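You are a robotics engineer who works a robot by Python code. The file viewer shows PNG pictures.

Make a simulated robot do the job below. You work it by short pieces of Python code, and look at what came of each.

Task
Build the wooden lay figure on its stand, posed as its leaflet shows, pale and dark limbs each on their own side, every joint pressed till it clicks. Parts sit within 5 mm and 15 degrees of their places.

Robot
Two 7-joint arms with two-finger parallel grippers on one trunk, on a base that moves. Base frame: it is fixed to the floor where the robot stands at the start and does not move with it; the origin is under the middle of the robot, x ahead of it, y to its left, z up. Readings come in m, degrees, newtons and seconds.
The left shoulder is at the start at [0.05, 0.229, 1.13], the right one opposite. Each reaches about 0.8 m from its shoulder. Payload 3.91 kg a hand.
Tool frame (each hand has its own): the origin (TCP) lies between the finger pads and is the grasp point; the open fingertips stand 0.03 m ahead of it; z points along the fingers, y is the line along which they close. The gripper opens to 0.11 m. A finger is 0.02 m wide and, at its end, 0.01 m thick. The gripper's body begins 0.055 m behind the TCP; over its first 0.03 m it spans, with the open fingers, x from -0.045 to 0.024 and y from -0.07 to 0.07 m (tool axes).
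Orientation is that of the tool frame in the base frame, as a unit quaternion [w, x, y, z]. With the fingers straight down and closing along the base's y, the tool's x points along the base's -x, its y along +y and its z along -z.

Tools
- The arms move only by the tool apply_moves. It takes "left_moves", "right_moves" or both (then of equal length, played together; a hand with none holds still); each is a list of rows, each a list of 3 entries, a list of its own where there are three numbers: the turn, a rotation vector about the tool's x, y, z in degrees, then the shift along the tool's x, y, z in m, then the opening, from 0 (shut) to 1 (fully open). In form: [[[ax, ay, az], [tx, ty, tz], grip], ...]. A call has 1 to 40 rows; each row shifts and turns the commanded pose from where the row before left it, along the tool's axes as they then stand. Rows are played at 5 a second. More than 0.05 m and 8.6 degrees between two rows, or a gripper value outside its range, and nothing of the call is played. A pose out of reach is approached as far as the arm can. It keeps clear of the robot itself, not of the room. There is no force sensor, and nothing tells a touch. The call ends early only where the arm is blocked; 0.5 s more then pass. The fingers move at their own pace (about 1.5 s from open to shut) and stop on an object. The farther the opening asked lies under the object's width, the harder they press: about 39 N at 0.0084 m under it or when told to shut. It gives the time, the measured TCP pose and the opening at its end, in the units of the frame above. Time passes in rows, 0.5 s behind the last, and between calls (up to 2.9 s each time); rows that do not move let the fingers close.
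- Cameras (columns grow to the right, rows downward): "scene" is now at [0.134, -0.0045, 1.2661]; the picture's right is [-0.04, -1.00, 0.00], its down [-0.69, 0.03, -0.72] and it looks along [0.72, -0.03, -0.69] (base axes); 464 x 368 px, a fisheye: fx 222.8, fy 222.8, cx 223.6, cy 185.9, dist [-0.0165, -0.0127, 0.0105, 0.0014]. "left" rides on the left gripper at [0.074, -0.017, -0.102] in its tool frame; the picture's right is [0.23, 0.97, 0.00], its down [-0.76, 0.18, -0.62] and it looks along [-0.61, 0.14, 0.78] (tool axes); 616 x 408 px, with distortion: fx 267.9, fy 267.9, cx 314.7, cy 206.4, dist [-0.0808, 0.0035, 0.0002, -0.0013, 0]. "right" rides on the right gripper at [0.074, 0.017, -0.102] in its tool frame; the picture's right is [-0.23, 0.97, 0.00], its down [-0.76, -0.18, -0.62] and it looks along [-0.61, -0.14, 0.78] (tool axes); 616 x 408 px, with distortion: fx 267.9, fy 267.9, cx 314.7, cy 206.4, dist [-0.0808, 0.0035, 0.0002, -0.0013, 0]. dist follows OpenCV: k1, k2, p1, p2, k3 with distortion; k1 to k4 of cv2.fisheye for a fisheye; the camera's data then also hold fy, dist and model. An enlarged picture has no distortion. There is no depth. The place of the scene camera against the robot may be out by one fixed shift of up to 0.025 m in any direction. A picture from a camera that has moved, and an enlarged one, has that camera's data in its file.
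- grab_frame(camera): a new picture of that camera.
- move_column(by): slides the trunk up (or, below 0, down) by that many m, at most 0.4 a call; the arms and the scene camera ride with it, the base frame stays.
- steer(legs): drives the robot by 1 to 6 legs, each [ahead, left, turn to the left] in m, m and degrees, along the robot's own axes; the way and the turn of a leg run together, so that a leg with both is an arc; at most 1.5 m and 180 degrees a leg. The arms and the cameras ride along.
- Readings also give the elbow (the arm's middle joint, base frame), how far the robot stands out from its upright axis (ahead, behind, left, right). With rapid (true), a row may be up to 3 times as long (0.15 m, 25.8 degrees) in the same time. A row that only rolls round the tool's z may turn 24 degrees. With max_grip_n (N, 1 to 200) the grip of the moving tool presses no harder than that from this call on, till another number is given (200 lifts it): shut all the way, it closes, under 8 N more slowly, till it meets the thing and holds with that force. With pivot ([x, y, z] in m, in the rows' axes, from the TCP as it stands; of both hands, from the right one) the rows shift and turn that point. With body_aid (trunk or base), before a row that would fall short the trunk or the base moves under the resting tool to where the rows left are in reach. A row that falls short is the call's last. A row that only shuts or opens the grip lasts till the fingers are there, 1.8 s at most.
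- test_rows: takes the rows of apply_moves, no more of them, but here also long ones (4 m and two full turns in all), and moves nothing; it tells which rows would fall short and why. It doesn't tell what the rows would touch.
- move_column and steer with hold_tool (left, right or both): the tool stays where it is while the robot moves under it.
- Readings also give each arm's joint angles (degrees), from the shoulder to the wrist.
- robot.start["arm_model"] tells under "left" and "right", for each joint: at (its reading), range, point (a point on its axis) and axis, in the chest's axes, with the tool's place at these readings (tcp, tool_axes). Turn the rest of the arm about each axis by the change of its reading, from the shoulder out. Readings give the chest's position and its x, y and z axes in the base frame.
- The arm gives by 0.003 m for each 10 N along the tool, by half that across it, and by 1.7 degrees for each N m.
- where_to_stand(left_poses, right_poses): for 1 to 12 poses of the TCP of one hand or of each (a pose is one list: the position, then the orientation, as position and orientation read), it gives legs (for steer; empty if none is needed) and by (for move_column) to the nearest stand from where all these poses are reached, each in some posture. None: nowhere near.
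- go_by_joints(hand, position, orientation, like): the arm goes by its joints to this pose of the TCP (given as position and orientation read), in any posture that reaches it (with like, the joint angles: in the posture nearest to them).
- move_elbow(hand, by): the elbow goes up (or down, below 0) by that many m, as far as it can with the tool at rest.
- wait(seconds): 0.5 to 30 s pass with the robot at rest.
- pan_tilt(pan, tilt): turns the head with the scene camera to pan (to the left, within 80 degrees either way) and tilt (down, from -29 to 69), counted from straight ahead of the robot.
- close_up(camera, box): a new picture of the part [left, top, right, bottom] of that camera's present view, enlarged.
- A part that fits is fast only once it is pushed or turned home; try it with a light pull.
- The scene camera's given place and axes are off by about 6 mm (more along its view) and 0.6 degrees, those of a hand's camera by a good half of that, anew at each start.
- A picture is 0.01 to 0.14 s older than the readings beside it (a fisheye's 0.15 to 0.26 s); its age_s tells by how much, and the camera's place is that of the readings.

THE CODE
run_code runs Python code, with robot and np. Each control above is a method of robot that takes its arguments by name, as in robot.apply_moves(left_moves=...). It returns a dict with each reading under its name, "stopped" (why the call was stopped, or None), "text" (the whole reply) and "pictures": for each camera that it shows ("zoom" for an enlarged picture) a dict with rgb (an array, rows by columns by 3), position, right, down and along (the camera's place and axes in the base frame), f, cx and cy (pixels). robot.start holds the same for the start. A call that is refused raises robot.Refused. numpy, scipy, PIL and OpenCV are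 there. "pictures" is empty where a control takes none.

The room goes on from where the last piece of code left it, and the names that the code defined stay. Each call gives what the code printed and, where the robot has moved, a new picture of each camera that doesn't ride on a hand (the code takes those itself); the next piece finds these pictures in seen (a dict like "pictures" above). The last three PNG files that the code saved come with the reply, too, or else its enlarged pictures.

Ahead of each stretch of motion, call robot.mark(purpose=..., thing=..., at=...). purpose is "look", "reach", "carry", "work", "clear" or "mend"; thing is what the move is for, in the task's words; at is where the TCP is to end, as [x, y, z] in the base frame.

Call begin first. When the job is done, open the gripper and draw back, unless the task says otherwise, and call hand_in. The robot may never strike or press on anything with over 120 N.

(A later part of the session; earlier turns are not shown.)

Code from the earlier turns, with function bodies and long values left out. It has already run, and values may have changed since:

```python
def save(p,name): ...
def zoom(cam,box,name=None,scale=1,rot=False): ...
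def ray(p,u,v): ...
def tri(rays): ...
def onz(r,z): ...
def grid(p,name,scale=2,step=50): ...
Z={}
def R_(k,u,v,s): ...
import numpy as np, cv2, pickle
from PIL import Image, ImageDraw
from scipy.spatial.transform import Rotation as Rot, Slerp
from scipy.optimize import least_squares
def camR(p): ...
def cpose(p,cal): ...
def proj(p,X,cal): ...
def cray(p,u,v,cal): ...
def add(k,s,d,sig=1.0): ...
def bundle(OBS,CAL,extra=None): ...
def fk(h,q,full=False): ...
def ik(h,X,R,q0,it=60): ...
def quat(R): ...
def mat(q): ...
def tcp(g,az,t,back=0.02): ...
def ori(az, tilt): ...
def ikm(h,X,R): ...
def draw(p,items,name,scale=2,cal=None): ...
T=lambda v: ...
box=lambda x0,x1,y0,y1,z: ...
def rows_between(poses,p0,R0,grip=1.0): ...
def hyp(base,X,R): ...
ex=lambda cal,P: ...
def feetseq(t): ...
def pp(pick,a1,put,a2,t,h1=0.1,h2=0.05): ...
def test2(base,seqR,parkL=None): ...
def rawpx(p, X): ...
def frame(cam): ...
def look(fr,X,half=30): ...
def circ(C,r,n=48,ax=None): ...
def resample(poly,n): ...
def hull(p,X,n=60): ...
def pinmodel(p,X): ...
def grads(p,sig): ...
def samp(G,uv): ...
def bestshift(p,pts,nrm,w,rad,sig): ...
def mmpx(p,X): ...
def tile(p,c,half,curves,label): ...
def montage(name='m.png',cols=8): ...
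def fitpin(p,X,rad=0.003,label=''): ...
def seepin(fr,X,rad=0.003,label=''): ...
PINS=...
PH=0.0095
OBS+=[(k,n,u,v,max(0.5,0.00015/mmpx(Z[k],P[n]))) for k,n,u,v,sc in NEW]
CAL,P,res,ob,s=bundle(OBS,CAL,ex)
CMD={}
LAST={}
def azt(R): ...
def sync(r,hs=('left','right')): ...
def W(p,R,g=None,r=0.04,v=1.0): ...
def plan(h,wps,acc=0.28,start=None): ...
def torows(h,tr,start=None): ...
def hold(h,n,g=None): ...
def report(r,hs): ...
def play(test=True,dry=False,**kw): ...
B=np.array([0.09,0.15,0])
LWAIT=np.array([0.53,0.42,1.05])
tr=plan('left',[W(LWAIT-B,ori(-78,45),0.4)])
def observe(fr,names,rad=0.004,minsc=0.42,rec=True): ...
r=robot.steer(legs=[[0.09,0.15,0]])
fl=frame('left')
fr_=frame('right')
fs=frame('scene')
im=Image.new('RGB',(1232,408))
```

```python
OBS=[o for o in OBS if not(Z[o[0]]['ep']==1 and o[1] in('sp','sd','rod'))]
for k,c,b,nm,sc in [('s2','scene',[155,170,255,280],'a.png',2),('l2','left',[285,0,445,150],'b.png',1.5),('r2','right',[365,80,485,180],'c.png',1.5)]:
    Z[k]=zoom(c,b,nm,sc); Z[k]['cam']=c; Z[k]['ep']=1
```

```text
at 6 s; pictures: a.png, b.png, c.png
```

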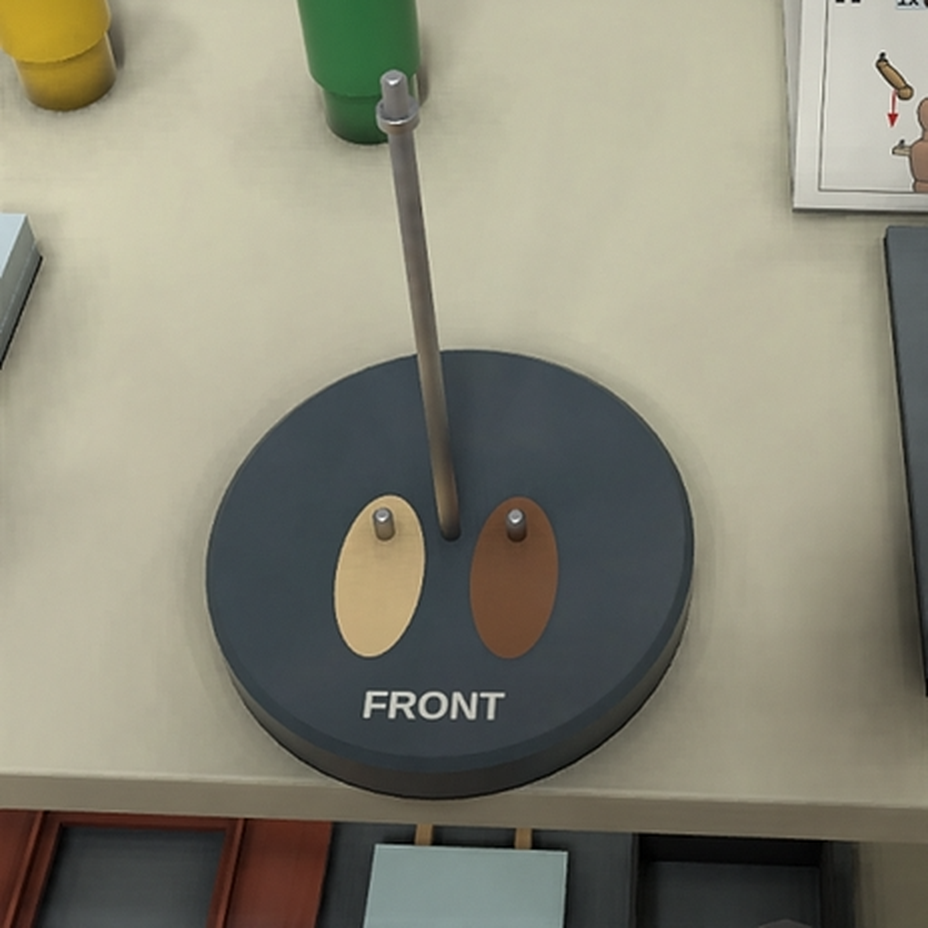

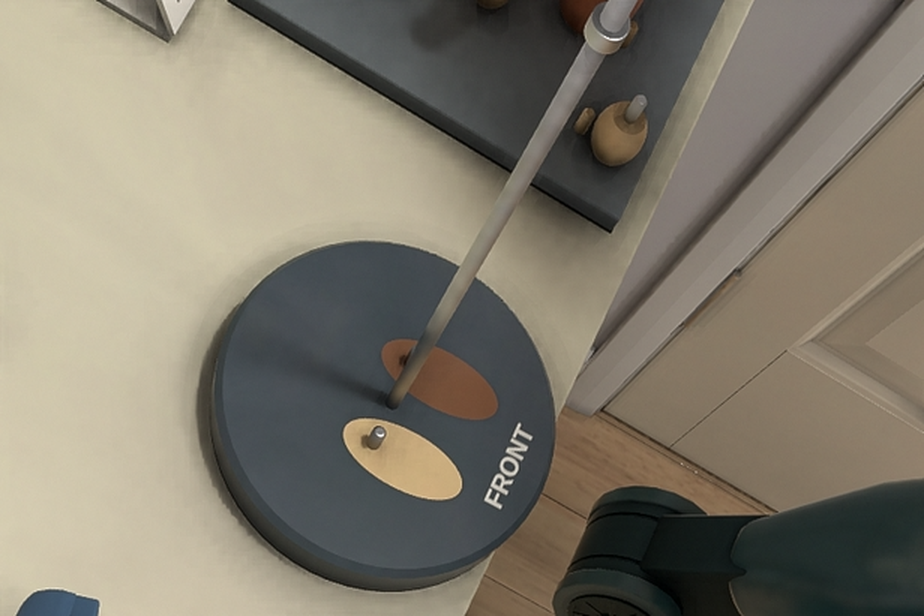

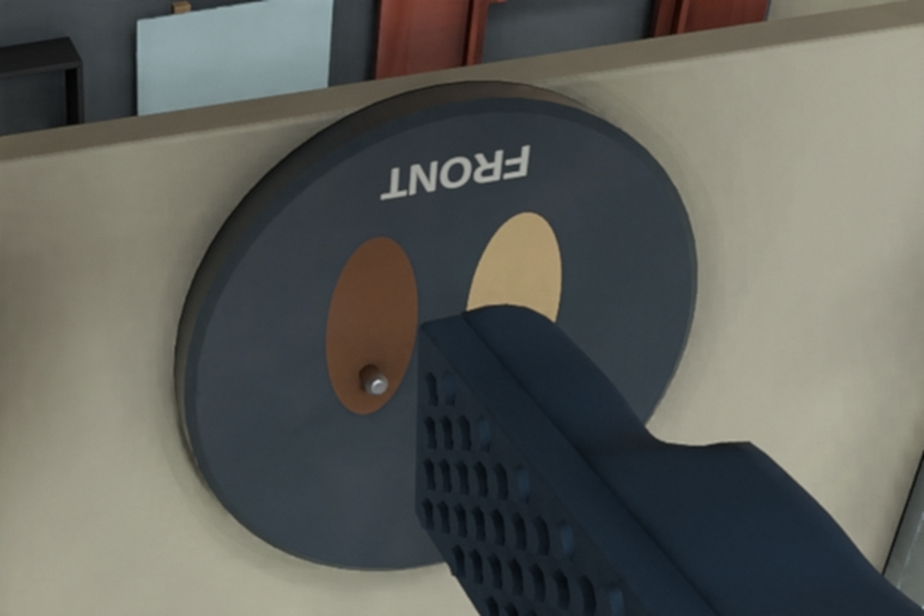

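```python
def C_(k,u,v,s): return cray(Z[k],(u+.5)/s-.5,(v+.5)/s-.5,CAL)
P['sp2'],e1=tri([C_('s2',382,515,2),C_('l2',381,431,1.5)]); P['sd2'],e2=tri([C_('s2',515,516,2),C_('r2',379,386,1.5)])
P['rod2']=tri([C_('s2',392,76,2),((P['sp2']+P['sd2'])/2,np.array([0,0,1.]))])[0]
print(P['sp2'],P['sd2'],P['rod2'],e1,e2)
observe(fl,['sp2'],0.003); observe(fr_,['sd2'],0.003); observe(fs,['sp2','sd2','rod2'],0.003); montage()
CAMS=['scene','left','right']
def bundle(OBS,extra=None,verbose=True):
    global CAL
    from collections import Counter
    cnt=Counter(o[1] for o in OBS); names=sorted(cnt); ni={n:i for i,n in enumerate(names)}
    ci=np.array([CAMS.index(Z[o[0]]['cam']) for o in OBS]); pi=np.array([ni[o[1]] for o in OBS])
    O=np.array([Z[o[0]]['position'] for o in OBS]); Rm=np.array([camR(Z[o[0]]) for o in OBS])
    F=np.array([Z[o[0]]['f'] for o in OBS]); C=np.array([[Z[o[0]]['cx'],Z[o[0]]['cy']] for o in OBS]); UV=np.array([o[2:4] for o in OBS]); SG=np.array([o[4] for o in OBS])
    Rt=Rm.copy(); Rt[ci==0]=np.eye(3); X0=np.array([P[n] for n in names])
    def f(x):
        c=x[:18].reshape(3,6); X=x[18:].reshape(-1,3); dR=Rot.from_rotvec(c[:,:3]).as_matrix()
        o=O+np.einsum('nij,nj->ni',Rt,c[ci,3:]); R=Rm@dR[ci]; Y=np.einsum('ni,nij->nj',X[pi]-o,R)
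        r=[((F[:,None]*Y[:,:2]/Y[:,2:]+C-UV)/SG[:,None]).ravel(),c[0,:3]/np.radians(.5),c[0,3:]/.013,c[1:,:3].ravel()/np.radians(.3),c[1:,3:].ravel()/.003,(X-X0).ravel()/0.02]
        if extra: r.append(np.array(extra(dict(zip(CAMS,c)),{**P,**dict(zip(names,X))})))
        return np.concatenate(r)
    s=least_squares(f,np.r_[CAL['scene'],CAL['left'],CAL['right'],X0.ravel()],x_scale=1e-3,loss='soft_l1',f_scale=1.5)
    CAL={c:s.x[6*i:6*i+6] for i,c in enumerate(CAMS)}; P.update(dict(zip(names,s.x[18:].reshape(-1,3))))
    res=s.fun[:2*len(OBS)].reshape(-1,2); sd=np.sqrt(np.diag(np.linalg.inv(s.jac.T@s.jac)))
    if verbose:
        for i,c in enumerate(CAMS): print(c,np.round(np.degrees(CAL[c][:3]),3),np.round(CAL[c][3:]*1000,2),'+-',np.round(sd[6*i+3:6*i+6]*1000,2))
        print('rms',np.sqrt((res**2).mean()),'out',[(Z[o[0]]['cam'],o[0],o[1],np.round(r,1).tolist()) for o,r in zip(OBS,res) if np.abs(r).max()>3])
    return res
def ex(cal,P):
    e=[(P['matFL'][2]-P['matBL'][2])/.001]
    for a,b in [('sp','sd'),('sp2','sd2'),('sp','sp2'),('rod','rod2'),('pfoot','dfoot'),('pknee','dknee'),('pshin','dshin'),('pthigh','dthigh'),('pfore','dfore')]: e.append((P[a][2]-P[b][2])/.0003)
    e+=list((P['rod']-(P['sp']+P['sd'])/2)[:2]/.0002)+list((P['rod2']-(P['sp2']+P['sd2'])/2)[:2]/.0002)
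    return e
res=bundle(OBS,ex)
for n in PINS+['sp2','sd2','rod2','matFL']: print(n,P[n])
print('table edge',onz(C_('s2',0,775,2),0.783),onz(C_('s2',927,806,2),0.783),'stand front',onz(C_('s2',435,798,2),0.783),'stand side',onz(C_('s2',207,570,2),0.80),onz(C_('s2',693,555,2),0.80))
```

```text
[0.5124 0.2158 0.8123] [0.5151 0.1756 0.8057] [0.5137 0.1957 0.9877] [0.0009723104471655015, 0.000972310447165472] [0.000312302403946549, 0.00031230240394647515]
left {'sp2': ([-0.2, 1.3], 0.75)}
right {'sd2': ([-0.4, 0.0], 0.74)}
scene {'sp2': ([0.9, -0.8], 0.79), 'sd2': ([0.2, -0.0], 0.77), 'rod2': ([0.4, 0.3], 0.75)}
scene [-0.232  0.215  0.208] [ -4.91  14.33 -16.98] +- [0.89 0.92 1.75]
left [0.093 0.067 0.22 ] [ 2.52 -0.27 -1.39] +- [0.84 0.75 1.68]
right [-0.185 -0.294  0.24 ] [ 0.42 -2.83  0.64] +- [0.76 0.72 1.82]
rms 1.4122767019034728 out [('left', 'z57', 'pknee', [3.1, 0.8]), ('left', 'z72', 'pknee', [-4.1, -3.3]), ('right', 'z76', 'pelvis', [3.2, -1.2]), ('right', 'z79', 'pup', [3.7, 0.1]), ('right', 'z80', 'dup', [4.5, -0.5]), ('scene', 'z87', 'pknee', [6.2, -0.6]), ('scene', 'z96', 'dup', [3.1, 0.2]), ('scene', 'z97', 'pthigh', [3.6, -0.5]), ('scene', 'z98', 'dshin', [4.3, -0.3]), ('right', 'z100', 'sd2', [6.8, -1.9]), ('scene', 'z102', 'sd2', [4.6, -4.3])]
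sp [0.5873 0.2707 0.8128]
sd [0.5845 0.2309 0.8129]
rod [0.5857 0.2508 0.989 ]
pfoot [ 0.4624 -0.1945  0.8192]
dfoot [ 0.4673 -0.113   0.8193]
pshin [0.6075 0.0133 0.8715]
dshin [ 0.5987 -0.086   0.8714]
pknee [0.4594 0.0277 0.8196]
dknee [ 0.4751 -0.3243  0.8202]
pthigh [ 0.5943 -0.1357  0.8714]
dthigh [ 0.6028 -0.0364  0.8715]
pelvis [ 0.4901 -0.0522  0.8415]
waist [ 0.5189 -0.3059  0.8224]
chest [ 0.5745 -0.3175  0.8642]
chestp [ 0.5793 -0.2798  0.847 ]
chestd [ 0.5725 -0.357   0.8473]
neck [ 0.4596 -0.2543  0.8183]
pup [0.5407 0.0235 0.8515]
dup [ 0.5291 -0.099   0.8518]
pfore [ 0.5231 -0.1698  0.8588]
dfore [ 0.519  -0.2136  0.8589]
sp2 [0.5114 0.2164 0.8127]
sd2 [0.5102 0.1757 0.812 ]
rod2 [0.5108 0.1964 0.9892]
matFL [0.4429 0.0579 0.7905]
table edge [0.4504 0.324  0.783 ] [0.4284 0.0633 0.783 ] stand front [0.4376 0.2007 0.783 ] stand side [0.5033 0.2696 0.8   ] [0.5012 0.1237 0.8   ]
at 6 s; pictures: m.png
```

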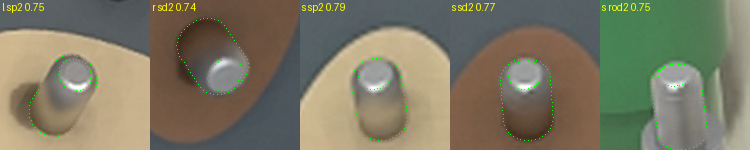

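```python
EPO={0:np.zeros(3)}   # correction (dx,dy,dyaw) of earlier stands into the present one
def cpose(p,cal):
    c=cal[p['cam']]; R=camR(p); o=np.array(p['position'])+(c[3:6] if p['cam']=='scene' else R@c[3:6]); R=R@Rot.from_rotvec(c[:3]).as_matrix()
    if p.get('ep',1) in EPO:
        e=EPO[p['ep']]; Rz=Rot.from_rotvec([0,0,e[2]]).as_matrix(); o=Rz@o+[e[0],e[1],0]; R=Rz@R
    return o,R
INST={}
def bundle(OBS,extra=None,verbose=True,inst=None):
    global CAL
    names=sorted({o[1] for o in OBS}); ni={n:i for i,n in enumerate(names)}
    ci=np.array([CAMS.index(Z[o[0]]['cam']) for o in OBS]); pi=np.array([ni[o[1]] for o in OBS]); e0=np.array([Z[o[0]]['ep']==0 for o in OBS])
    O=np.array([Z[o[0]]['position'] for o in OBS]); Rm=np.array([camR(Z[o[0]]) for o in OBS])
    keys=[(Z[o[0]]['cam'],)+tuple(np.round(Z[o[0]]['position'],3)) for o in OBS]; uk=list(dict.fromkeys(keys)); ki=np.array([uk.index(k) for k in keys]); NK=len(uk) if inst else 0
    F=np.array([Z[o[0]]['f'] for o in OBS]); C=np.array([[Z[o[0]]['cx'],Z[o[0]]['cy']] for o in OBS]); UV=np.array([o[2:4] for o in OBS]); SG=np.array([o[4] for o in OBS])
    Rt=Rm.copy(); Rt[ci==0]=np.eye(3); X0=np.array([P[n] for n in names]); a=21+6*NK
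    def f(x):
        c=x[:18].reshape(3,6); e=x[18:21]; X=x[a:].reshape(-1,3); dR=Rot.from_rotvec(c[:,:3]).as_matrix()
        o=O+np.einsum('nij,nj->ni',Rt,c[ci,3:]); R=Rm@dR[ci]; Rz=Rot.from_rotvec([0,0,e[2]]).as_matrix()
        o[e0]=o[e0]@Rz.T+[e[0],e[1],0]; R[e0]=Rz@R[e0]; pr=[]
        if NK:
            q=x[21:a].reshape(-1,6); o=o+q[ki,3:]; R=Rot.from_rotvec(q[:,:3]).as_matrix()[ki]@R; pr=[q[:,:3].ravel()/np.radians(inst[1]),q[:,3:].ravel()/inst[0]]
        Y=np.einsum('ni,nij->nj',X[pi]-o,R)
        r=[((F[:,None]*Y[:,:2]/Y[:,2:]+C-UV)/SG[:,None]).ravel(),c[0,:3]/np.radians(.5),c[0,3:]/.013,c[1:,:3].ravel()/np.radians(.3),c[1:,3:].ravel()/.003,(X-X0).ravel()/0.03,e/[.004,.004,.005]]+pr
        if extra: r.append(np.array(extra(dict(zip(CAMS,c)),{**P,**dict(zip(names,X))})))
        return np.concatenate(r)
    s=least_squares(f,np.r_[CAL['scene'],CAL['left'],CAL['right'],EPO[0],np.zeros(6*NK),X0.ravel()],x_scale=1e-3,loss='soft_l1',f_scale=2.5)
    CAL={c:s.x[6*i:6*i+6] for i,c in enumerate(CAMS)}; EPO[0]=s.x[18:21]; P.update(dict(zip(names,s.x[a:].reshape(-1,3))))
    res=s.fun[:2*len(OBS)].reshape(-1,2); sd=np.sqrt(np.diag(np.linalg.inv(s.jac.T@s.jac)))
    if NK: INST.clear(); INST.update(dict(zip(uk,s.x[21:a].reshape(-1,6))))
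    if verbose:
        for i,c in enumerate(CAMS): print(c,np.round(np.degrees(CAL[c][:3]),3),np.round(CAL[c][3:]*1000,2),'+-',np.round(sd[6*i+3:6*i+6]*1000,2))
        print('drive',np.round(EPO[0][:2]*1000,2),round(np.degrees(EPO[0][2]),3),'rms',round(np.sqrt((res**2).mean()),2),'out',[(Z[o[0]]['cam'],o[0],o[1],np.round(r,1).tolist()) for o,r in zip(OBS,res) if np.abs(r).max()>3])
    return res
res=bundle(OBS,ex)
for n in ['sp2','sd2','rod2','dfoot','pfoot','matFL']: print(n,P[n])
res=bundle(OBS,ex,inst=(0.0004,0.05))
for k,v in INST.items(): print(k,np.round(np.degrees(v[:3]),3),np.round(v[3:]*1000,2))
for n in ['sp2','sd2','rod2','dfoot','pfoot','matFL']: print(n,P[n])
```

```text
scene [-0.234  0.174  0.183] [ -5.24  13.95 -16.33] +- [1.38 1.39 1.96]
left [0.126 0.053 0.204] [ 2.84  0.14 -1.96] +- [0.97 0.76 1.78]
right [-0.169 -0.291  0.215] [ 0.4  -2.45  0.02] +- [1.72 0.93 2.05]
drive [-0.12 -0.88] 0.095 rms 1.33 out [('left', 'z57', 'pknee', [3.1, 0.9]), ('left', 'z72', 'pknee', [-3.1, -2.6]), ('right', 'z79', 'pup', [3.7, -0.7]), ('right', 'z80', 'dup', [4.6, -0.6]), ('scene', 'z87', 'pknee', [5.8, 0.3]), ('scene', 'z98', 'dshin', [3.1, -0.2]), ('right', 'z100', 'sd2', [4.7, -2.3]), ('scene', 'z102', 'sd2', [5.3, -3.6])]
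sp2 [0.5112 0.2164 0.8129]
sd2 [0.51   0.1755 0.8122]
rod2 [0.5106 0.1963 0.9896]
dfoot [ 0.4672 -0.113   0.8199]
pfoot [ 0.4623 -0.1946  0.8199]
matFL [0.4425 0.0578 0.7909]
scene [-0.106  0.097  0.101] [ -5.13  13.12 -18.57] +- [1.69 1.5  2.01]
left [0.057 0.093 0.084] [ 2.42 -0.63 -1.24] +- [1.03 0.86 1.79]
right [ 0.075 -0.218  0.026] [ 0.34 -0.31  0.8 ] +- [1.96 1.1  2.12]
drive [0.09 0.56] 0.011 rms 0.45 out []
('scene', np.float64(0.134), np.float64(-0.004), np.float64(1.266)) [-0.012  0.012 -0.001] [ 0.2   0.08 -0.05]
('left', np.float64(0.387), np.float64(0.12), np.float64(1.136)) [0.005 0.014 0.005] [ 0.06 -0.03 -0.11]
('right', np.float64(0.192), np.float64(-0.092), np.float64(1.234)) [-0.035 -0.018 -0.04 ] [ 0.06 -0.45  0.15]
('left', np.float64(0.455), np.float64(0.293), np.float64(1.175)) [-0.013  0.029 -0.002] [-0.28  0.2   0.37]
('scene', np.float64(0.134), np.float64(-0.005), np.float64(1.268)) [-0.01  -0.005  0.008] [-0.04  0.17 -0.  ]
('left', np.float64(0.545), np.float64(0.442), np.float64(1.176)) [ 0.025 -0.032 -0.001] [ 0.21 -0.19 -0.2 ]
('right', np.float64(0.283), np.float64(0.055), np.float64(1.234)) [0.031 0.021 0.036] [-0.05  0.46 -0.16]
('scene', np.float64(0.224), np.float64(0.144), np.float64(1.268)) [ 0.022 -0.006 -0.008] [-0.16 -0.24  0.04]
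sp2 [0.512  0.2159 0.8118]
sd2 [0.5097 0.1759 0.8117]
rod2 [0.5109 0.1959 0.9884]
dfoot [ 0.4681 -0.1126  0.8191]
pfoot [ 0.4634 -0.1943  0.819 ]
matFL [0.4433 0.0581 0.7903]
at 6 s; pictures: none, as the robot has not moved
```

```python
def ortho(p,C,half,z,px=0.0002):
    n=int(2*half/px); a=(np.arange(n)-n/2+.5)*px
    X=np.stack([C[0]-a[:,None]+0*a[None],C[1]-a[None]+0*a[:,None],np.full((n,n),z)],-1)
    uv=proj(p,X,CAL).astype(np.float32); im=cv2.remap(p['rgb'],uv[...,0],uv[...,1],cv2.INTER_CUBIC)
    return (255*(im/255.)**.8).astype(np.uint8)
def side(*ims,name='a.png'):
    ims=[Image.fromarray(i) if isinstance(i,np.ndarray) else i for i in ims]
    im=Image.new('RGB',(sum(i.width for i in ims),max(i.height for i in ims))); x=0
    for i in ims: im.paste(i,(x,0)); x+=i.width
    im.save(name); return im
ZM=0.7900
for n,nm in (('dfoot','a.png'),('pfoot','b.png')):
    c=P[n]+[-0.01,-0.01,-0.02]
    a=look(fr_,c,40); b=look(fs,c,22)
    side(ortho(a,P[n],0.05,ZM,0.00025),ortho(b,P[n],0.05,ZM,0.00025),b['rgb'],name=nm)
```

```text
at 6 s; pictures: a.png, b.png
```

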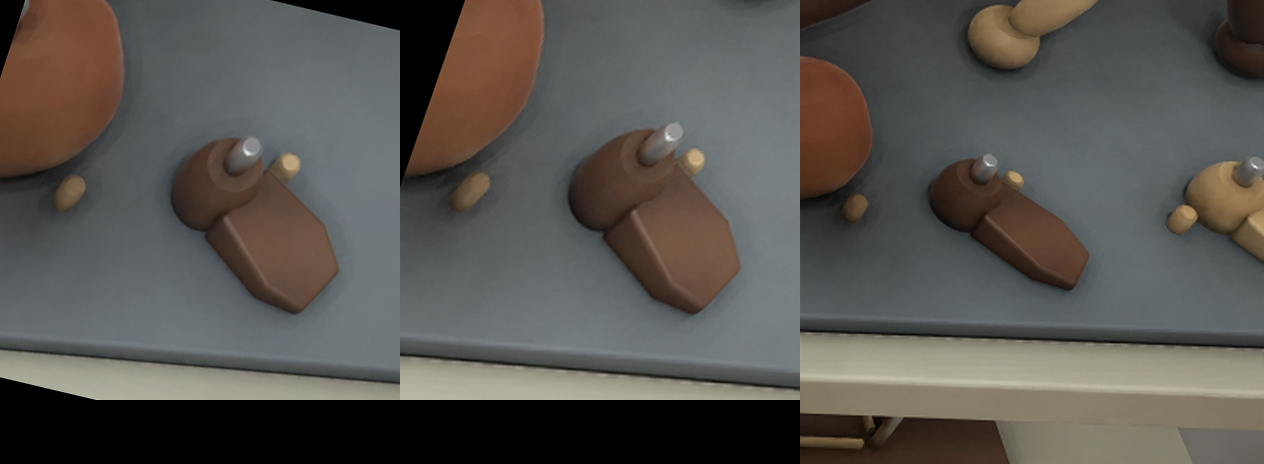

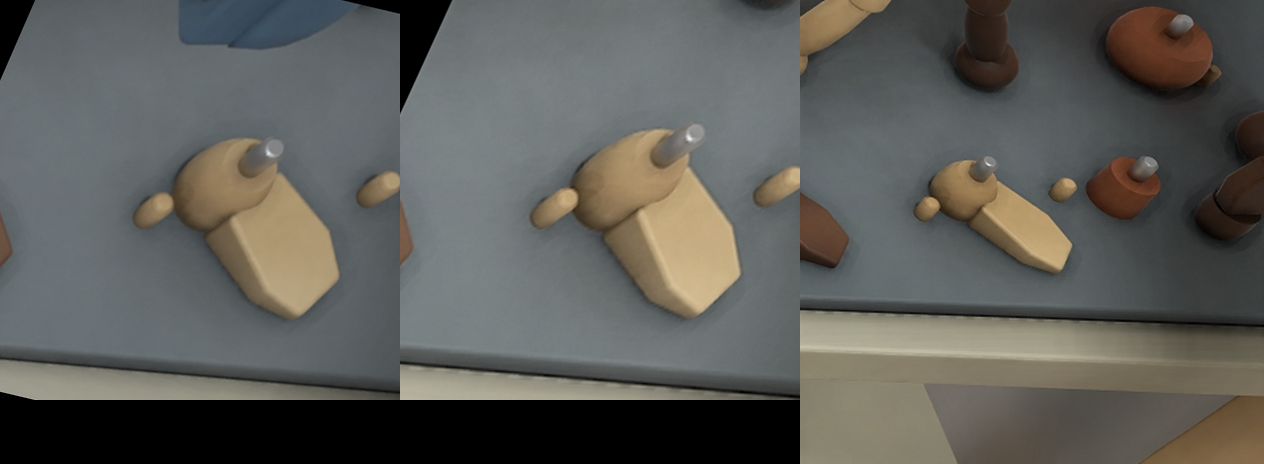

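```python
OFF={'left':np.array([0.074,-0.017,-0.102]),'right':np.array([0.074,0.017,-0.102])}
pR=np.array(LAST['right_position']); RR=mat(LAST['right_orientation'])
def plane_view(p,o,e1,e2,r1,r2,px=0.0002,gridstep=0.01):
    a=np.arange(r1[0],r1[1],px); b=np.arange(r2[0],r2[1],px)
    X=o+a[None,:,None]*e1+b[:,None,None]*e2; uv=proj(p,X,CAL).astype(np.float32)
    im=cv2.remap(p['rgb'],uv[...,0],uv[...,1],cv2.INTER_CUBIC); im=Image.fromarray((255*(im/255.)**.7).astype(np.uint8)); d=ImageDraw.Draw(im)
    if gridstep:
      for g in np.arange(np.ceil(r1[0]/gridstep)*gridstep,r1[1],gridstep):
        d.text(((g-r1[0])/px+2,0),'%d'%round(g*1000),fill=(255,255,0))
        for k in np.arange(np.ceil(r2[0]/gridstep)*gridstep,r2[1],gridstep):
            u,v=(g-r1[0])/px,(k-r2[0])/px; d.line([u-3,v,u+3,v],fill=(255,255,0)); d.line([u,v-3,u,v+3],fill=(255,255,0))
      for k in np.arange(np.ceil(r2[0]/gridstep)*gridstep,r2[1],gridstep): d.text((0,(k-r2[0])/px+2),'%d'%round(k*1000),fill=(255,255,0))
    return im
a=look(fs,pR+RR@[0,0.06,-0.01],65)
b=look(fs,pR+RR@[0,-0.06,-0.01],65)
side(plane_view(a,pR+RR@[0.01,0,0],-RR[:,1],RR[:,2],(-0.09,-0.03),(-0.07,0.04)),plane_view(b,pR+RR@[0,-0.055,0],-RR[:,0],RR[:,2],(-0.03,0.03),(-0.07,0.04)),a['rgb'])
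pLn=np.array(LAST['left_position']); RLn=mat(LAST['left_orientation'])
c=look(fl,pLn+RLn@[0,0,0.0],130)
side(plane_view(c,pLn+RLn@[0.01,0,0],RLn[:,1],-RLn[:,2],(-0.05,0.05),(-0.04,0.05)),c['rgb'],name='b.png')
```

```text
at 6 s; pictures: a.png, b.png
```

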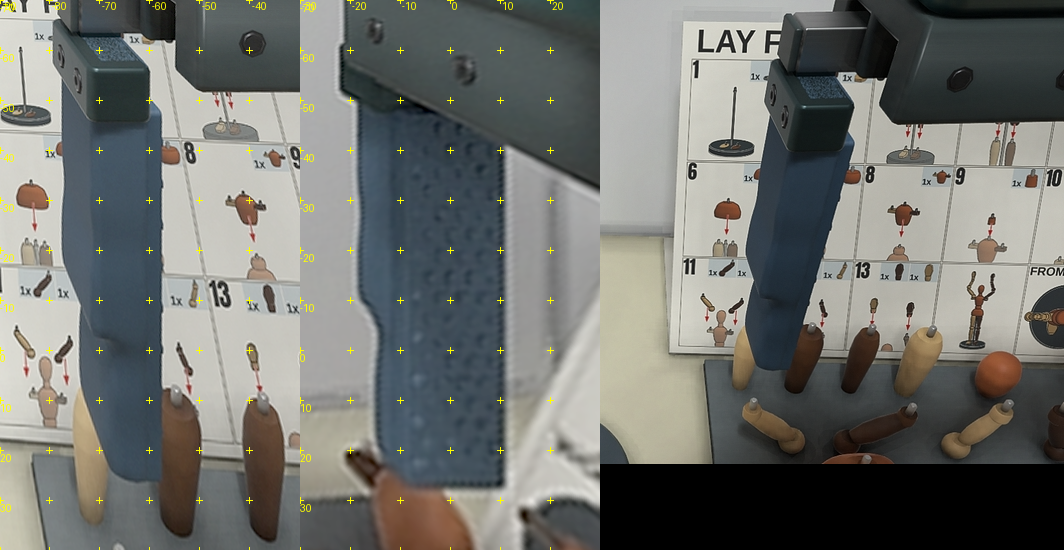

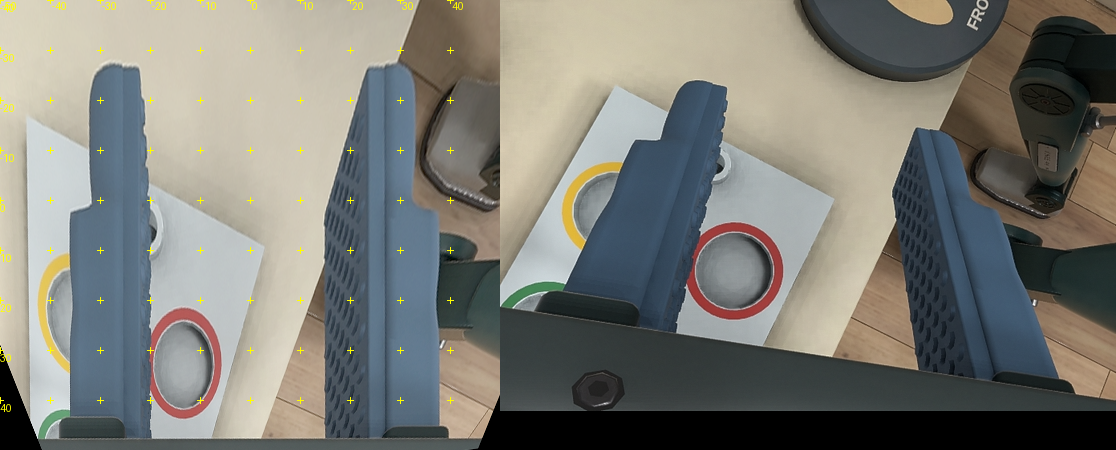

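```python
BALL={}
for n,(u,v) in dict(dup=(654,295),pup=(751,281),pfore=(469,313),dfore=(299,332)).items(): BALL[n]=onz(C_('r_m',u,v,1.5),ZM+.009)
for n,(u,v) in dict(dhand=(689,581),phand=(793,585)).items(): BALL[n]=onz(C_('s_m',u,v,2),ZM+.008)
BALL['head']=onz(C_('r_m',380,443,1.5),ZM+.024)
for n in BALL: print(n,BALL[n], (np.round(P[n]-BALL[n],4),round(np.degrees(np.arctan2(*(P[n]-BALL[n])[1::-1])),1)) if n in P else '')
print('hand top',tri([C_('s_m',712,531,2),(BALL['dhand'],np.array([0,0,1.]))]))
# leaflet plane
lb=[onz(C_('s_m',6,351,2),0.783),onz(C_('s_m',668,368,2),0.783)]; print('leaflet foot',lb)
def cap(a,b,r,step=0.004):
    a,b=np.array(a,float),np.array(b,float); n=max(2,int(np.linalg.norm(b-a)/step)+1); return np.c_[np.linspace(a,b,n),np.full(n,r)]
ez=np.array([0,0,1.])
def hv(az): return np.array([np.cos(np.radians(az)),np.sin(np.radians(az)),0])
OB={}
def pinob(X): return cap(X-.003*ez,X-.009*ez,.003)
def setob(n,top,az=None,ball=None):
    k=n[1:] if n[0] in 'pd' and n!='pelvis' else n; top=np.array(top,float); L=[pinob(top)]; s=top-PH*ez
    if k=='foot': L+=[cap(s-.0098*ez,s-.0098*ez,.0098),cap(s-.014*ez,s-.016*ez-.03*hv(az),.008)]
    if k=='shin': L+=[cap(s-.011*ez,s-.063*ez,.011)]
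    if k=='thigh': L+=[cap(s-.013*ez,s-.062*ez,.013)]
    if k=='knee': L+=[cap(s-.01*ez,s-.01*ez,.0118)]
    if k=='waist': L+=[cap(s-.011*ez,s-.011*ez,.016)]
    if k=='neck': L+=[cap(s-.009*ez,s-.009*ez,.011)]
    if k=='pelvis': L+=[cap(s-.022*ez-.016*hv(az+90),s-.022*ez+.016*hv(az+90),.022)]
    if k=='chest': L+=[cap(s-.022*ez,s-.04*ez,.025),cap(s-.02*ez-.045*hv(az+90),s-.02*ez+.045*hv(az+90),.007),pinob(top-.017*ez+.04*hv(az+90)),pinob(top-.017*ez-.04*hv(az+90))]
    if k in('up','fore'): L+=[cap(ball,s-.005*ez,.0085),cap(ball,ball,.0108)]
    if k=='hand': L=[cap(ball,top-.009*ez,.0095)]
    if k=='head': L=[cap(top-.018*ez,top-.031*ez,.018)]
    OB[n]=np.vstack(L)
setob('dfoot',P['dfoot'],46.5); setob('pfoot',P['pfoot'],43.2)
for n in ['pshin','dshin','pthigh','dthigh','pknee','dknee','waist','neck']: setob(n,P[n])
setob('pelvis',P['pelvis'],-3); setob('chest',P['chest'],-3)
for n in ['pup','dup','pfore','dfore']: setob(n,P[n],ball=BALL[n])
for n in ['phand','dhand']: setob(n,BALL[n]+.042*ez,ball=BALL[n])
setob('head',BALL['head']+.026*ez)
def setstand(c):
    OB['rod']=np.vstack([cap([c[0],c[1],.803],[c[0],c[1],.986],.0033),cap([c[0],c[1],.977],[c[0],c[1],.977],.006)])
setstand(P['rod2']); OB['post']=cap([*P['post'][:2],.8],P['post'],.007)
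g=[]
for a in np.linspace(0,1,40):
    b=lb[0]*(1-a)+lb[1]*a
    for hgt in np.arange(0,0.3,0.01): g.append([*(b+hgt*(np.array([0.17,0,0.985]))),0.001])
OB['leaflet']=np.array(g)
TIP=0.027
def gboxes(h,w):
    Bx=[]
    for s in (1,-1):
        Bx+=[('finger',np.array([0,s*(w/2+.005),(TIP-.002)/2]),np.eye(3),np.array([.01,.005,(TIP+.002)/2])),('finger2',np.array([0,s*(w/2+.0075),-.029]),np.eye(3),np.array([.01,.0075,.027])),('slide',np.array([0,s*(w/2+.009),-.058]),np.eye(3),np.array([.014,.009,.012]))]
    Bx+=[('body',np.array([-.0105,0,-.085]),np.eye(3),np.array([.0345,.06,.03])),('wrist',np.array([0,0,-.175]),np.eye(3),np.array([.045,.045,.06]))]
    s=1 if h=='left' else -1; Rc=np.array([[s*.23,.97,0],[-.76,s*.18,-.62],[-.61,s*.14,.78]]).T
    Bx+=[('cam',OFF[h]-Rc[:,2]*.014,Rc,np.array([.014,.014,.017]))]
    return Bx
def clear(h,tr,skip=(),held=None,w=None,top=4):
    out={}
    for i,(p,R,g) in enumerate(tr):
        for nm,c,Rb,hs in gboxes(h,(w if w is not None else g*.11)):
            cw=p+R@c; Rw=R@Rb
            for n,S_ in OB.items():
                if n in skip: continue
                q=np.abs((S_[:,:3]-cw)@Rw)-hs; d=(np.linalg.norm(np.maximum(q,0),axis=1)+np.minimum(q.max(1),0)-S_[:,3]).min()
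                if d<out.get(n,(9,))[0]: out[n]=(d,nm,i)
            d=cw[2]-np.abs(Rw[2])@hs-ZM
            if d<out.get('mat',(9,))[0]: out['mat']=(d,nm,i)
        if held is not None:
            Hh=held[:,:3]@R.T+p
            for n,S_ in OB.items():
                if n in skip: continue
                d=(np.linalg.norm(Hh[:,None]-S_[None,:,:3],axis=2)-held[:,3:]-S_[None,:,3]).min()
                if d<out.get(n,(9,))[0]: out[n]=(d,'held',i)
    print('  clear:',[(n,round(v[0]*1000,1),v[1],v[2]) for n,v in sorted(out.items(),key=lambda a:a[1][0])[:top]])
def atcorner(X,az,t):
    # TCP pose that puts the fingertips' lowest edge at X
    R=ori(az,t); return np.array(X,float)-R@np.array([-.01,0,TIP]),R
sync(LAST); CMD['right']=(CMD['right'][0],ori(180.1,0)); CMD['left']=(CMD['left'][0],ori(-77.9,45))
AZS=-3.3
for t in (38,43):
  for da in (0,10):
    a1=atcorner(P['dfoot']-(PH-.001)*ez,46.5+da,t); b1=atcorner(P['sd2']+(.0195-PH+.001)*ez,AZS+da,t)
    a2=atcorner(P['pfoot']-(PH-.001)*ez,43.2+da,t); b2=atcorner(P['sp2']+(.0195-PH+.001)*ez,AZS+da,t)
    print(t,da)
    for q,sk,w in ((a1,'dfoot',.022),(b1,'dfoot',.009),(a2,'pfoot',.022),(b2,'pfoot',.009)): clear('right',[(q[0],q[1],w/.11)],skip=[sk])
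    U=lambda q,d:(q[0]+np.array(d),q[1])
    seq=[tcp((0.44,-0.06,1.0),110,20),U(a1,[0,0,.05]),a1,U(a1,[0,0,.06]),U(b1,[-.03,0,.05]),b1,U(b1,[-.03,0,.05]),U(a2,[0,0,.06]),a2,U(a2,[0,0,.06]),U(b2,[-.03,0,.05]),b2]
    print(robot.test_rows(right_moves=rows_between(seq,*CMD['right']))['text'][:200])
```

```text
dup [ 0.5361 -0.0599  0.799 ] (array([-0.0063, -0.0386,  0.0526]), np.float64(-99.3))
pup [ 0.5382 -0.014   0.799 ] (array([0.0027, 0.0382, 0.0522]), np.float64(85.9))
pfore [ 0.5267 -0.1488  0.799 ] (array([-0.0026, -0.0207,  0.0596]), np.float64(-97.1))
dfore [ 0.5193 -0.2331  0.799 ] (array([0.0009, 0.0198, 0.0597]), np.float64(87.5))
dhand [ 0.4486 -0.2863  0.798 ] 
phand [ 0.4437 -0.3384  0.798 ] 
head [ 0.5882 -0.2092  0.814 ] 
hand top (array([ 0.4494, -0.2855,  0.8366]), [0.0011464672982097587, 0.001146467298209718])
leaflet foot [array([0.661 , 0.0743, 0.783 ]), array([ 0.625 , -0.3522,  0.783 ])]
38 0
  clear: [('pelvis', np.float64(12.4), 'finger', 0), ('mat', np.float64(20.6), 'finger', 0), ('dup', np.float64(33.5), 'finger', 0), ('pfoot', np.float64(37.8), 'body', 0)]
  clear: [('rod', np.float64(-0.3), 'finger2', 0), ('mat', np.float64(32.7), 'finger', 0), ('pknee', np.float64(106.2), 'body', 0), ('pup', np.float64(122.3), 'body', 0)]
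  clear: [('dhand', np.float64(13.5), 'body', 0), ('mat', np.float64(20.5), 'finger', 0), ('dfore', np.float64(29.1), 'finger', 0), ('neck', np.float64(32.4), 'finger2', 0)]
  clear: [('rod', np.float64(-6.6), 'cam', 0), ('mat', np.float64(32.8), 'finger', 0), ('pknee', np.float64(139.2), 'body', 0), ('pup', np.float64(152.8), 'body', 0)]
every row is in reach
38 10
  clear: [('pelvis', np.float64(14.4), 'finger', 0), ('mat', np.float64(20.6), 'finger', 0), ('dup', np.float64(31.7), 'finger', 0), ('pfoot', np.float64(35.4), 'body', 0)]
  clear: [('rod', np.float64(2.0), 'finger', 0), ('mat', np.float64(32.7), 'finger', 0), ('pknee', np.float64(92.7), 'body', 0), ('pup', np.float64(114.6), 'body', 0)]
  clear: [('dhand', np.float64(13.5), 'body', 0), ('mat', np.float64(20.5), 'finger', 0), ('dfore', np.float64(28.7), 'finger2', 0), ('neck', np.float64(34.6), 'finger2', 0)]
  clear: [('rod', np.float64(-10.1), 'cam', 0), ('mat', np.float64(32.8), 'finger', 0), ('pknee', np.float64(125.8), 'body', 0), ('pup', np.float64(144.9), 'body', 0)]
every row is in reach
43 0
  clear: [('pelvis', np.float64(13.9), 'finger', 0), ('mat', np.float64(20.6), 'finger', 0), ('pfoot', np.float64(33.1), 'body', 0), ('dup', np.float64(34.1), 'finger', 0)]
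  clear: [('rod', np.float64(2.2), 'finger2', 0), ('mat', np.float64(32.7), 'finger', 0), ('pknee', np.float64(103.6), 'body', 0), ('pup', np.float64(125.1), 'body', 0)]
  clear: [('dhand', np.float64(7.9), 'body', 0), ('mat', np.float64(20.5), 'finger', 0), ('dfore', np.float64(29.1), 'finger', 0), ('neck', np.float64(30.1), 'finger2', 0)]
  clear: [('rod', np.float64(2.2), 'finger2', 0), ('mat', np.float64(32.8), 'finger', 0), ('pknee', np.float64(137.1), 'body', 0), ('pup', np.float64(154.8), 'body', 0)]
right hand would fall short: row 8, 11 (row 8: joint 4 at its end (1 is at the shoulder); short by 0.213 m and 26.0 degrees; another posture of the arm reaches the last pose; with body_aid the robot l
43 10
  clear: [('pelvis', np.float64(15.9), 'finger', 0), ('mat', np.float64(20.6), 'finger', 0), ('pfoot', np.float64(29.5), 'body', 0), ('dup', np.float64(32.1), 'finger', 0)]
  clear: [('rod', np.float64(2.0), 'finger', 0), ('mat', np.float64(32.7), 'finger', 0), ('pknee', np.float64(89.6), 'body', 0), ('pup', np.float64(115.8), 'body', 0)]
  clear: [('dhand', np.float64(6.1), 'body', 0), ('mat', np.float64(20.5), 'finger', 0), ('dfore', np.float64(30.4), 'finger', 0), ('neck', np.float64(31.6), 'finger2', 0)]
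  clear: [('rod', np.float64(-0.9), 'finger2', 0), ('mat', np.float64(32.8), 'finger', 0), ('pknee', np.float64(122.7), 'body', 0), ('pup', np.float64(145.5), 'body', 0)]
every row is in reach
at 6 s; pictures: scene
```

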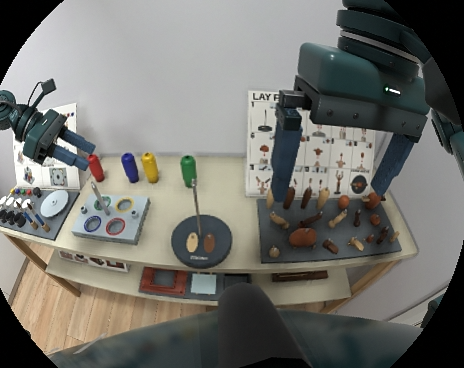

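```python
def clear(h,tr,skip=(),held=None,w=None,top=4):
    out={}
    for i,(p,R,g) in enumerate(tr):
        for nm,c,Rb,hs in gboxes(h,(w if w is not None else g*.11)):
            cw=p+R@c; Rw=R@Rb
            for n,S_ in OB.items():
                if n in skip: continue
                q=np.abs((S_[:,:3]-cw)@Rw)-hs; d=(np.linalg.norm(np.maximum(q,0),axis=1)+np.minimum(q.max(1),0)-S_[:,3]).min()
                if d<out.get((n,nm),(9,))[0]: out[n,nm]=(d,i)
            d=cw[2]-np.abs(Rw[2])@hs-ZM
            if d<out.get(('mat',nm),(9,))[0]: out['mat',nm]=(d,i)
        if held is not None:
            Hh=held[:,:3]@R.T+p
            for n,S_ in OB.items():
                if n in skip: continue
                d=(np.linalg.norm(Hh[:,None]-S_[None,:,:3],axis=2)-held[:,3:]-S_[None,:,3]).min()
                if d<out.get((n,'held'),(9,))[0]: out[n,'held']=(d,i)
    print('  clear:','; '.join('%s-%s %.1f @%d'%(n[0],n[1],v[0]*1000,v[1]) for n,v in sorted(out.items(),key=lambda a:a[1][0])[:top]))
for t1,d1,t2,d2 in ((40,6,42,-10),(40,6,40,-14),(40,6,44,-6)):
    a1=atcorner(P['dfoot']-(PH-.001)*ez,46.5+d1,t1); b1=atcorner(P['sd2']+(.0195-PH+.001)*ez,AZS+d1,t1)
    a2=atcorner(P['pfoot']-(PH-.001)*ez,43.2+d2,t2); b2=atcorner(P['sp2']+(.0195-PH+.001)*ez,AZS+d2,t2)
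    print(t1,d1,t2,d2)
    for q,sk,w in ((b1,'dfoot',.009),(a2,'pfoot',.022),(b2,'pfoot',.009)): clear('right',[(q[0],q[1],w/.11)],skip=[sk])
    seq=[tcp((0.44,-0.06,1.0),110,20),U(a1,[0,0,.05]),a1,U(a1,[0,0,.06]),U(b1,[-.03,0,.05]),b1,U(b1,[-.03,0,.05]),tcp((0.47,0.0,0.92),40,25),U(a2,[0,0,.06]),a2,U(a2,[0,0,.06]),U(b2,[-.03,0,.05]),b2]
    print(robot.test_rows(right_moves=rows_between(seq,*CMD['right']))['text'][:200])
```

```text
40 6 42 -10
  clear: rod-finger 2.1 @0; rod-finger2 2.5 @0; rod-cam 19.7 @0; rod-body 25.5 @0
  clear: dhand-body 16.8 @0; mat-finger 20.5 @0; dfore-finger 28.2 @0; neck-finger2 30.0 @0
  clear: rod-finger 2.0 @0; rod-finger2 4.9 @0; rod-cam 7.3 @0; rod-body 29.8 @0
right hand would fall short: row 12 (row 12: joint 4 at its end (1 is at the shoulder); short by 0.311 m and 34.0 degrees; another posture of the arm reaches the last pose; with body_aid the robot loo
40 6 40 -14
  clear: rod-finger 2.1 @0; rod-finger2 2.5 @0; rod-cam 19.7 @0; rod-body 25.5 @0
  clear: mat-finger 20.5 @0; dhand-body 22.4 @0; dfore-finger 27.9 @0; neck-finger2 30.9 @0
  clear: rod-finger 1.7 @0; rod-cam 3.3 @0; rod-finger2 5.1 @0; rod-body 28.2 @0
right hand would fall short: row 12 (row 12: joint 4 at its end (1 is at the shoulder); short by 0.315 m and 35.0 degrees; another posture of the arm reaches the last pose; with body_aid the robot loo
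40 6 44 -6
  clear: rod-finger 2.1 @0; rod-finger2 2.5 @0; rod-cam 19.7 @0; rod-body 25.5 @0
  clear: dhand-body 11.3 @0; mat-finger 20.5 @0; dfore-finger 28.6 @0; neck-finger2 29.3 @0
  clear: rod-finger 2.2 @0; rod-finger2 4.7 @0; rod-cam 11.3 @0; rod-body 31.3 @0
right hand would fall short: row 12 (row 12: joint 4 at its end (1 is at the shoulder); short by 0.303 m and 34.0 degrees; another posture of the arm reaches the last pose; with body_aid the robot loo
at 6 s; pictures: scene
```

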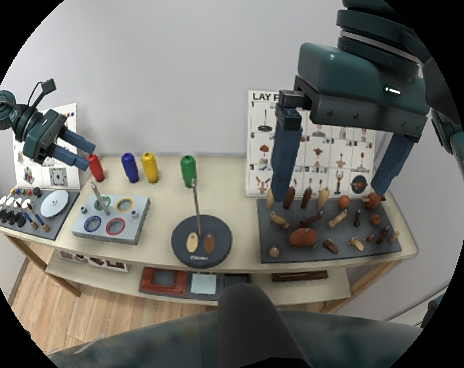

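```python
t1,d1,t2,d2=40,6,43,-7
a1=atcorner(P['dfoot']-(PH-.001)*ez,46.5+d1,t1); b1=atcorner(P['sd2']+(.0195-PH+.001)*ez,AZS+d1,t1)
a2=atcorner(P['pfoot']-(PH-.001)*ez,43.2+d2,t2); b2=atcorner(P['sp2']+(.0195-PH+.001)*ez,AZS+d2,t2)
for via in (atcorner((0.50,-0.02,0.90),25,32),atcorner((0.53,-0.02,0.91),25,38),atcorner((0.49,0.0,0.90),35,25)):
    seq=[tcp((0.44,-0.06,1.0),110,20),U(a1,[0,0,.05]),a1,U(a1,[0,0,.06]),via,U(b1,[-.025,0,.04]),b1,U(b1,[-.025,0,.04]),via,U(a2,[0,0,.06]),a2,U(a2,[0,0,.06]),via,U(b2,[-.025,0,.04]),b2]
    print(robot.test_rows(right_moves=rows_between(seq,*CMD['right']))['text'][:200])
```

```text
every row is in reach
every row is in reach
every row is in reach
at 6 s; pictures: scene
```

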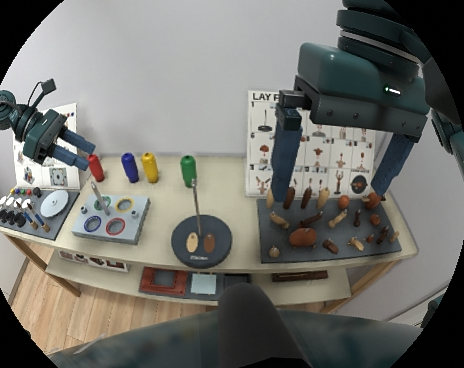

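```python
pre=U(a1,[0,0,.03])
tr=plan('right',[W(*tcp((0.44,-0.06,0.99),110,20),g=0.22,r=0.12),W(*pre)])
clear('right',tr)
robot.mark(purpose='reach',thing='dark foot',at=a1[0].tolist())
r=play(right=tr)
fr_=frame('right'); save(fr_,'a.png')
print(fr_['position']-(CMD['right'][0]+CMD['right'][1]@OFF['right']))
print({n:np.round(rawpx(fr_,P[n])[0]).astype(int).tolist() for n in PINS})
```

```text
clear: dfoot-finger 24.3 @20; dup-finger 33.0 @20; pelvis-finger 33.0 @20; pfore-finger 46.4 @20
right t=10.7 pos [ 0.4611 -0.1197  0.8687] lag mm [-1.1  0.6  1. ] rot [ 0.28 -0.   -0.13] w 0.0245 q [ 60  88 -86 127 -93  31 -20] chest z 1.1339
[-0.0009 -0.0005  0.001 ]
{'sp': [132, -128], 'sd': [149, -120], 'rod': [-27530, -46271], 'pfoot': [415, 278], 'dfoot': [325, 186], 'pshin': [312, -142], 'dshin': [449, -57], 'pknee': [180, 73], 'dknee': [573, 394], 'pthigh': [528, 6], 'dthigh': [375, -106], 'pelvis': [272, 89], 'waist': [605, 329], 'chest': [717, 282], 'chestp': [673, 231], 'chestd': [713, 316], 'neck': [482, 343], 'pup': [235, -45], 'dup': [375, 78], 'pfore': [480, 171], 'dfore': [543, 238]}
at 11 s; pictures: scene, a.png
```

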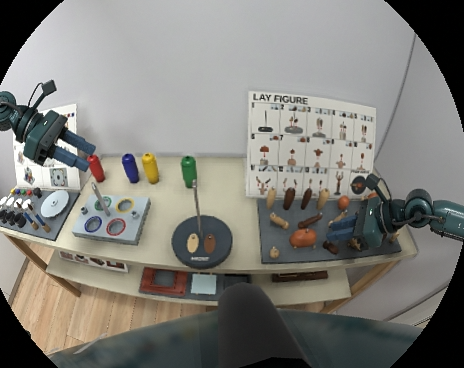

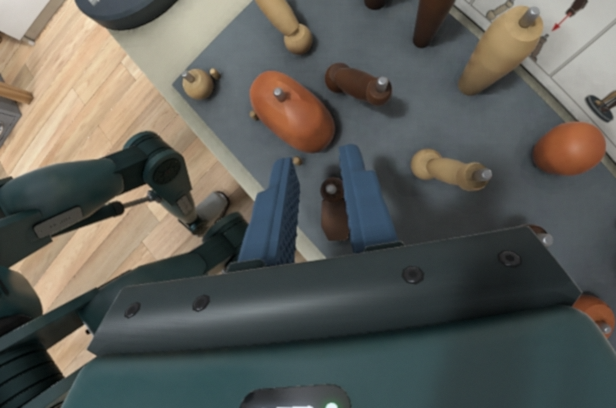

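```python
fs=frame('scene')
observe(fr_,['dfoot','pknee','pelvis','dup','pfore','pthigh','dfore'],0.005)
observe(fs,['sp2','sd2','rod2','pknee','pelvis','pup','pshin','dthigh','dshin','pthigh','dup'],0.003); montage()
res=bundle(OBS,ex,inst=(0.0004,0.05))
for k,v in list(INST.items())[-2:]: print(k[0],np.round(np.degrees(v[:3]),3),np.round(v[3:]*1000,2))
for n in ['sp2','sd2','rod2','dfoot','pfoot','matFL']: print(n,P[n])
zoom('scene',[295,100,378,160],'a.png',2); zoom('scene',[315,160,375,205],'b.png',2)
```

```text
right {'dfoot': ([3.4, 1.2], 0.7), 'pknee': ([3.2, 1.0], 0.67), 'pelvis': ([3.6, 1.4], 0.69), 'dup': ([3.7, 1.5], 0.68), 'pfore': ([3.5, 1.5], 0.63), 'dfore': ([3.1, 1.1], 0.51)}
scene {'sp2': ([0.5, -0.1], 0.79), 'sd2': ([0.2, -0.0], 0.77), 'rod2': ([0.3, -0.1], 0.74), 'pknee': ([0.1, -0.0], 0.71), 'pelvis': ([0.3, 0.2], 0.76), 'pup': ([0.2, 0.1], 0.7), 'pshin': ([0.3, 0.2], 0.68), 'dthigh': ([-0.1, -0.1], 0.68), 'dshin': ([0.1, 0.1], 0.67), 'pthigh': ([0.2, 0.3], 0.68), 'dup': ([0.2, 0.1], 0.62)}
scene [-0.071  0.05   0.086] [ -5.65  11.83 -19.24] +- [0.94 0.55 1.6 ]
left [0.052 0.116 0.058] [ 1.72 -1.04 -0.47] +- [0.67 0.74 1.45]
right [-0.002 -0.141  0.007] [-1.38 -1.03  1.48] +- [0.47 0.67 1.47]
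drive [0.04 0.05] 0.006 rms 0.47 out []
right [-0.034 -0.006  0.023] [ 0.02  0.07 -0.1 ]
scene [-0.006 -0.01   0.018] [-0.09  0.1   0.1 ]
sp2 [0.5127 0.215  0.8101]
sd2 [0.5103 0.175  0.8101]
rod2 [0.5115 0.195  0.9872]
dfoot [ 0.4688 -0.1144  0.8173]
pfoot [ 0.4641 -0.1963  0.8172]
matFL [0.4438 0.0569 0.7884]
at 11 s; pictures: m.png, a.png, b.png
```

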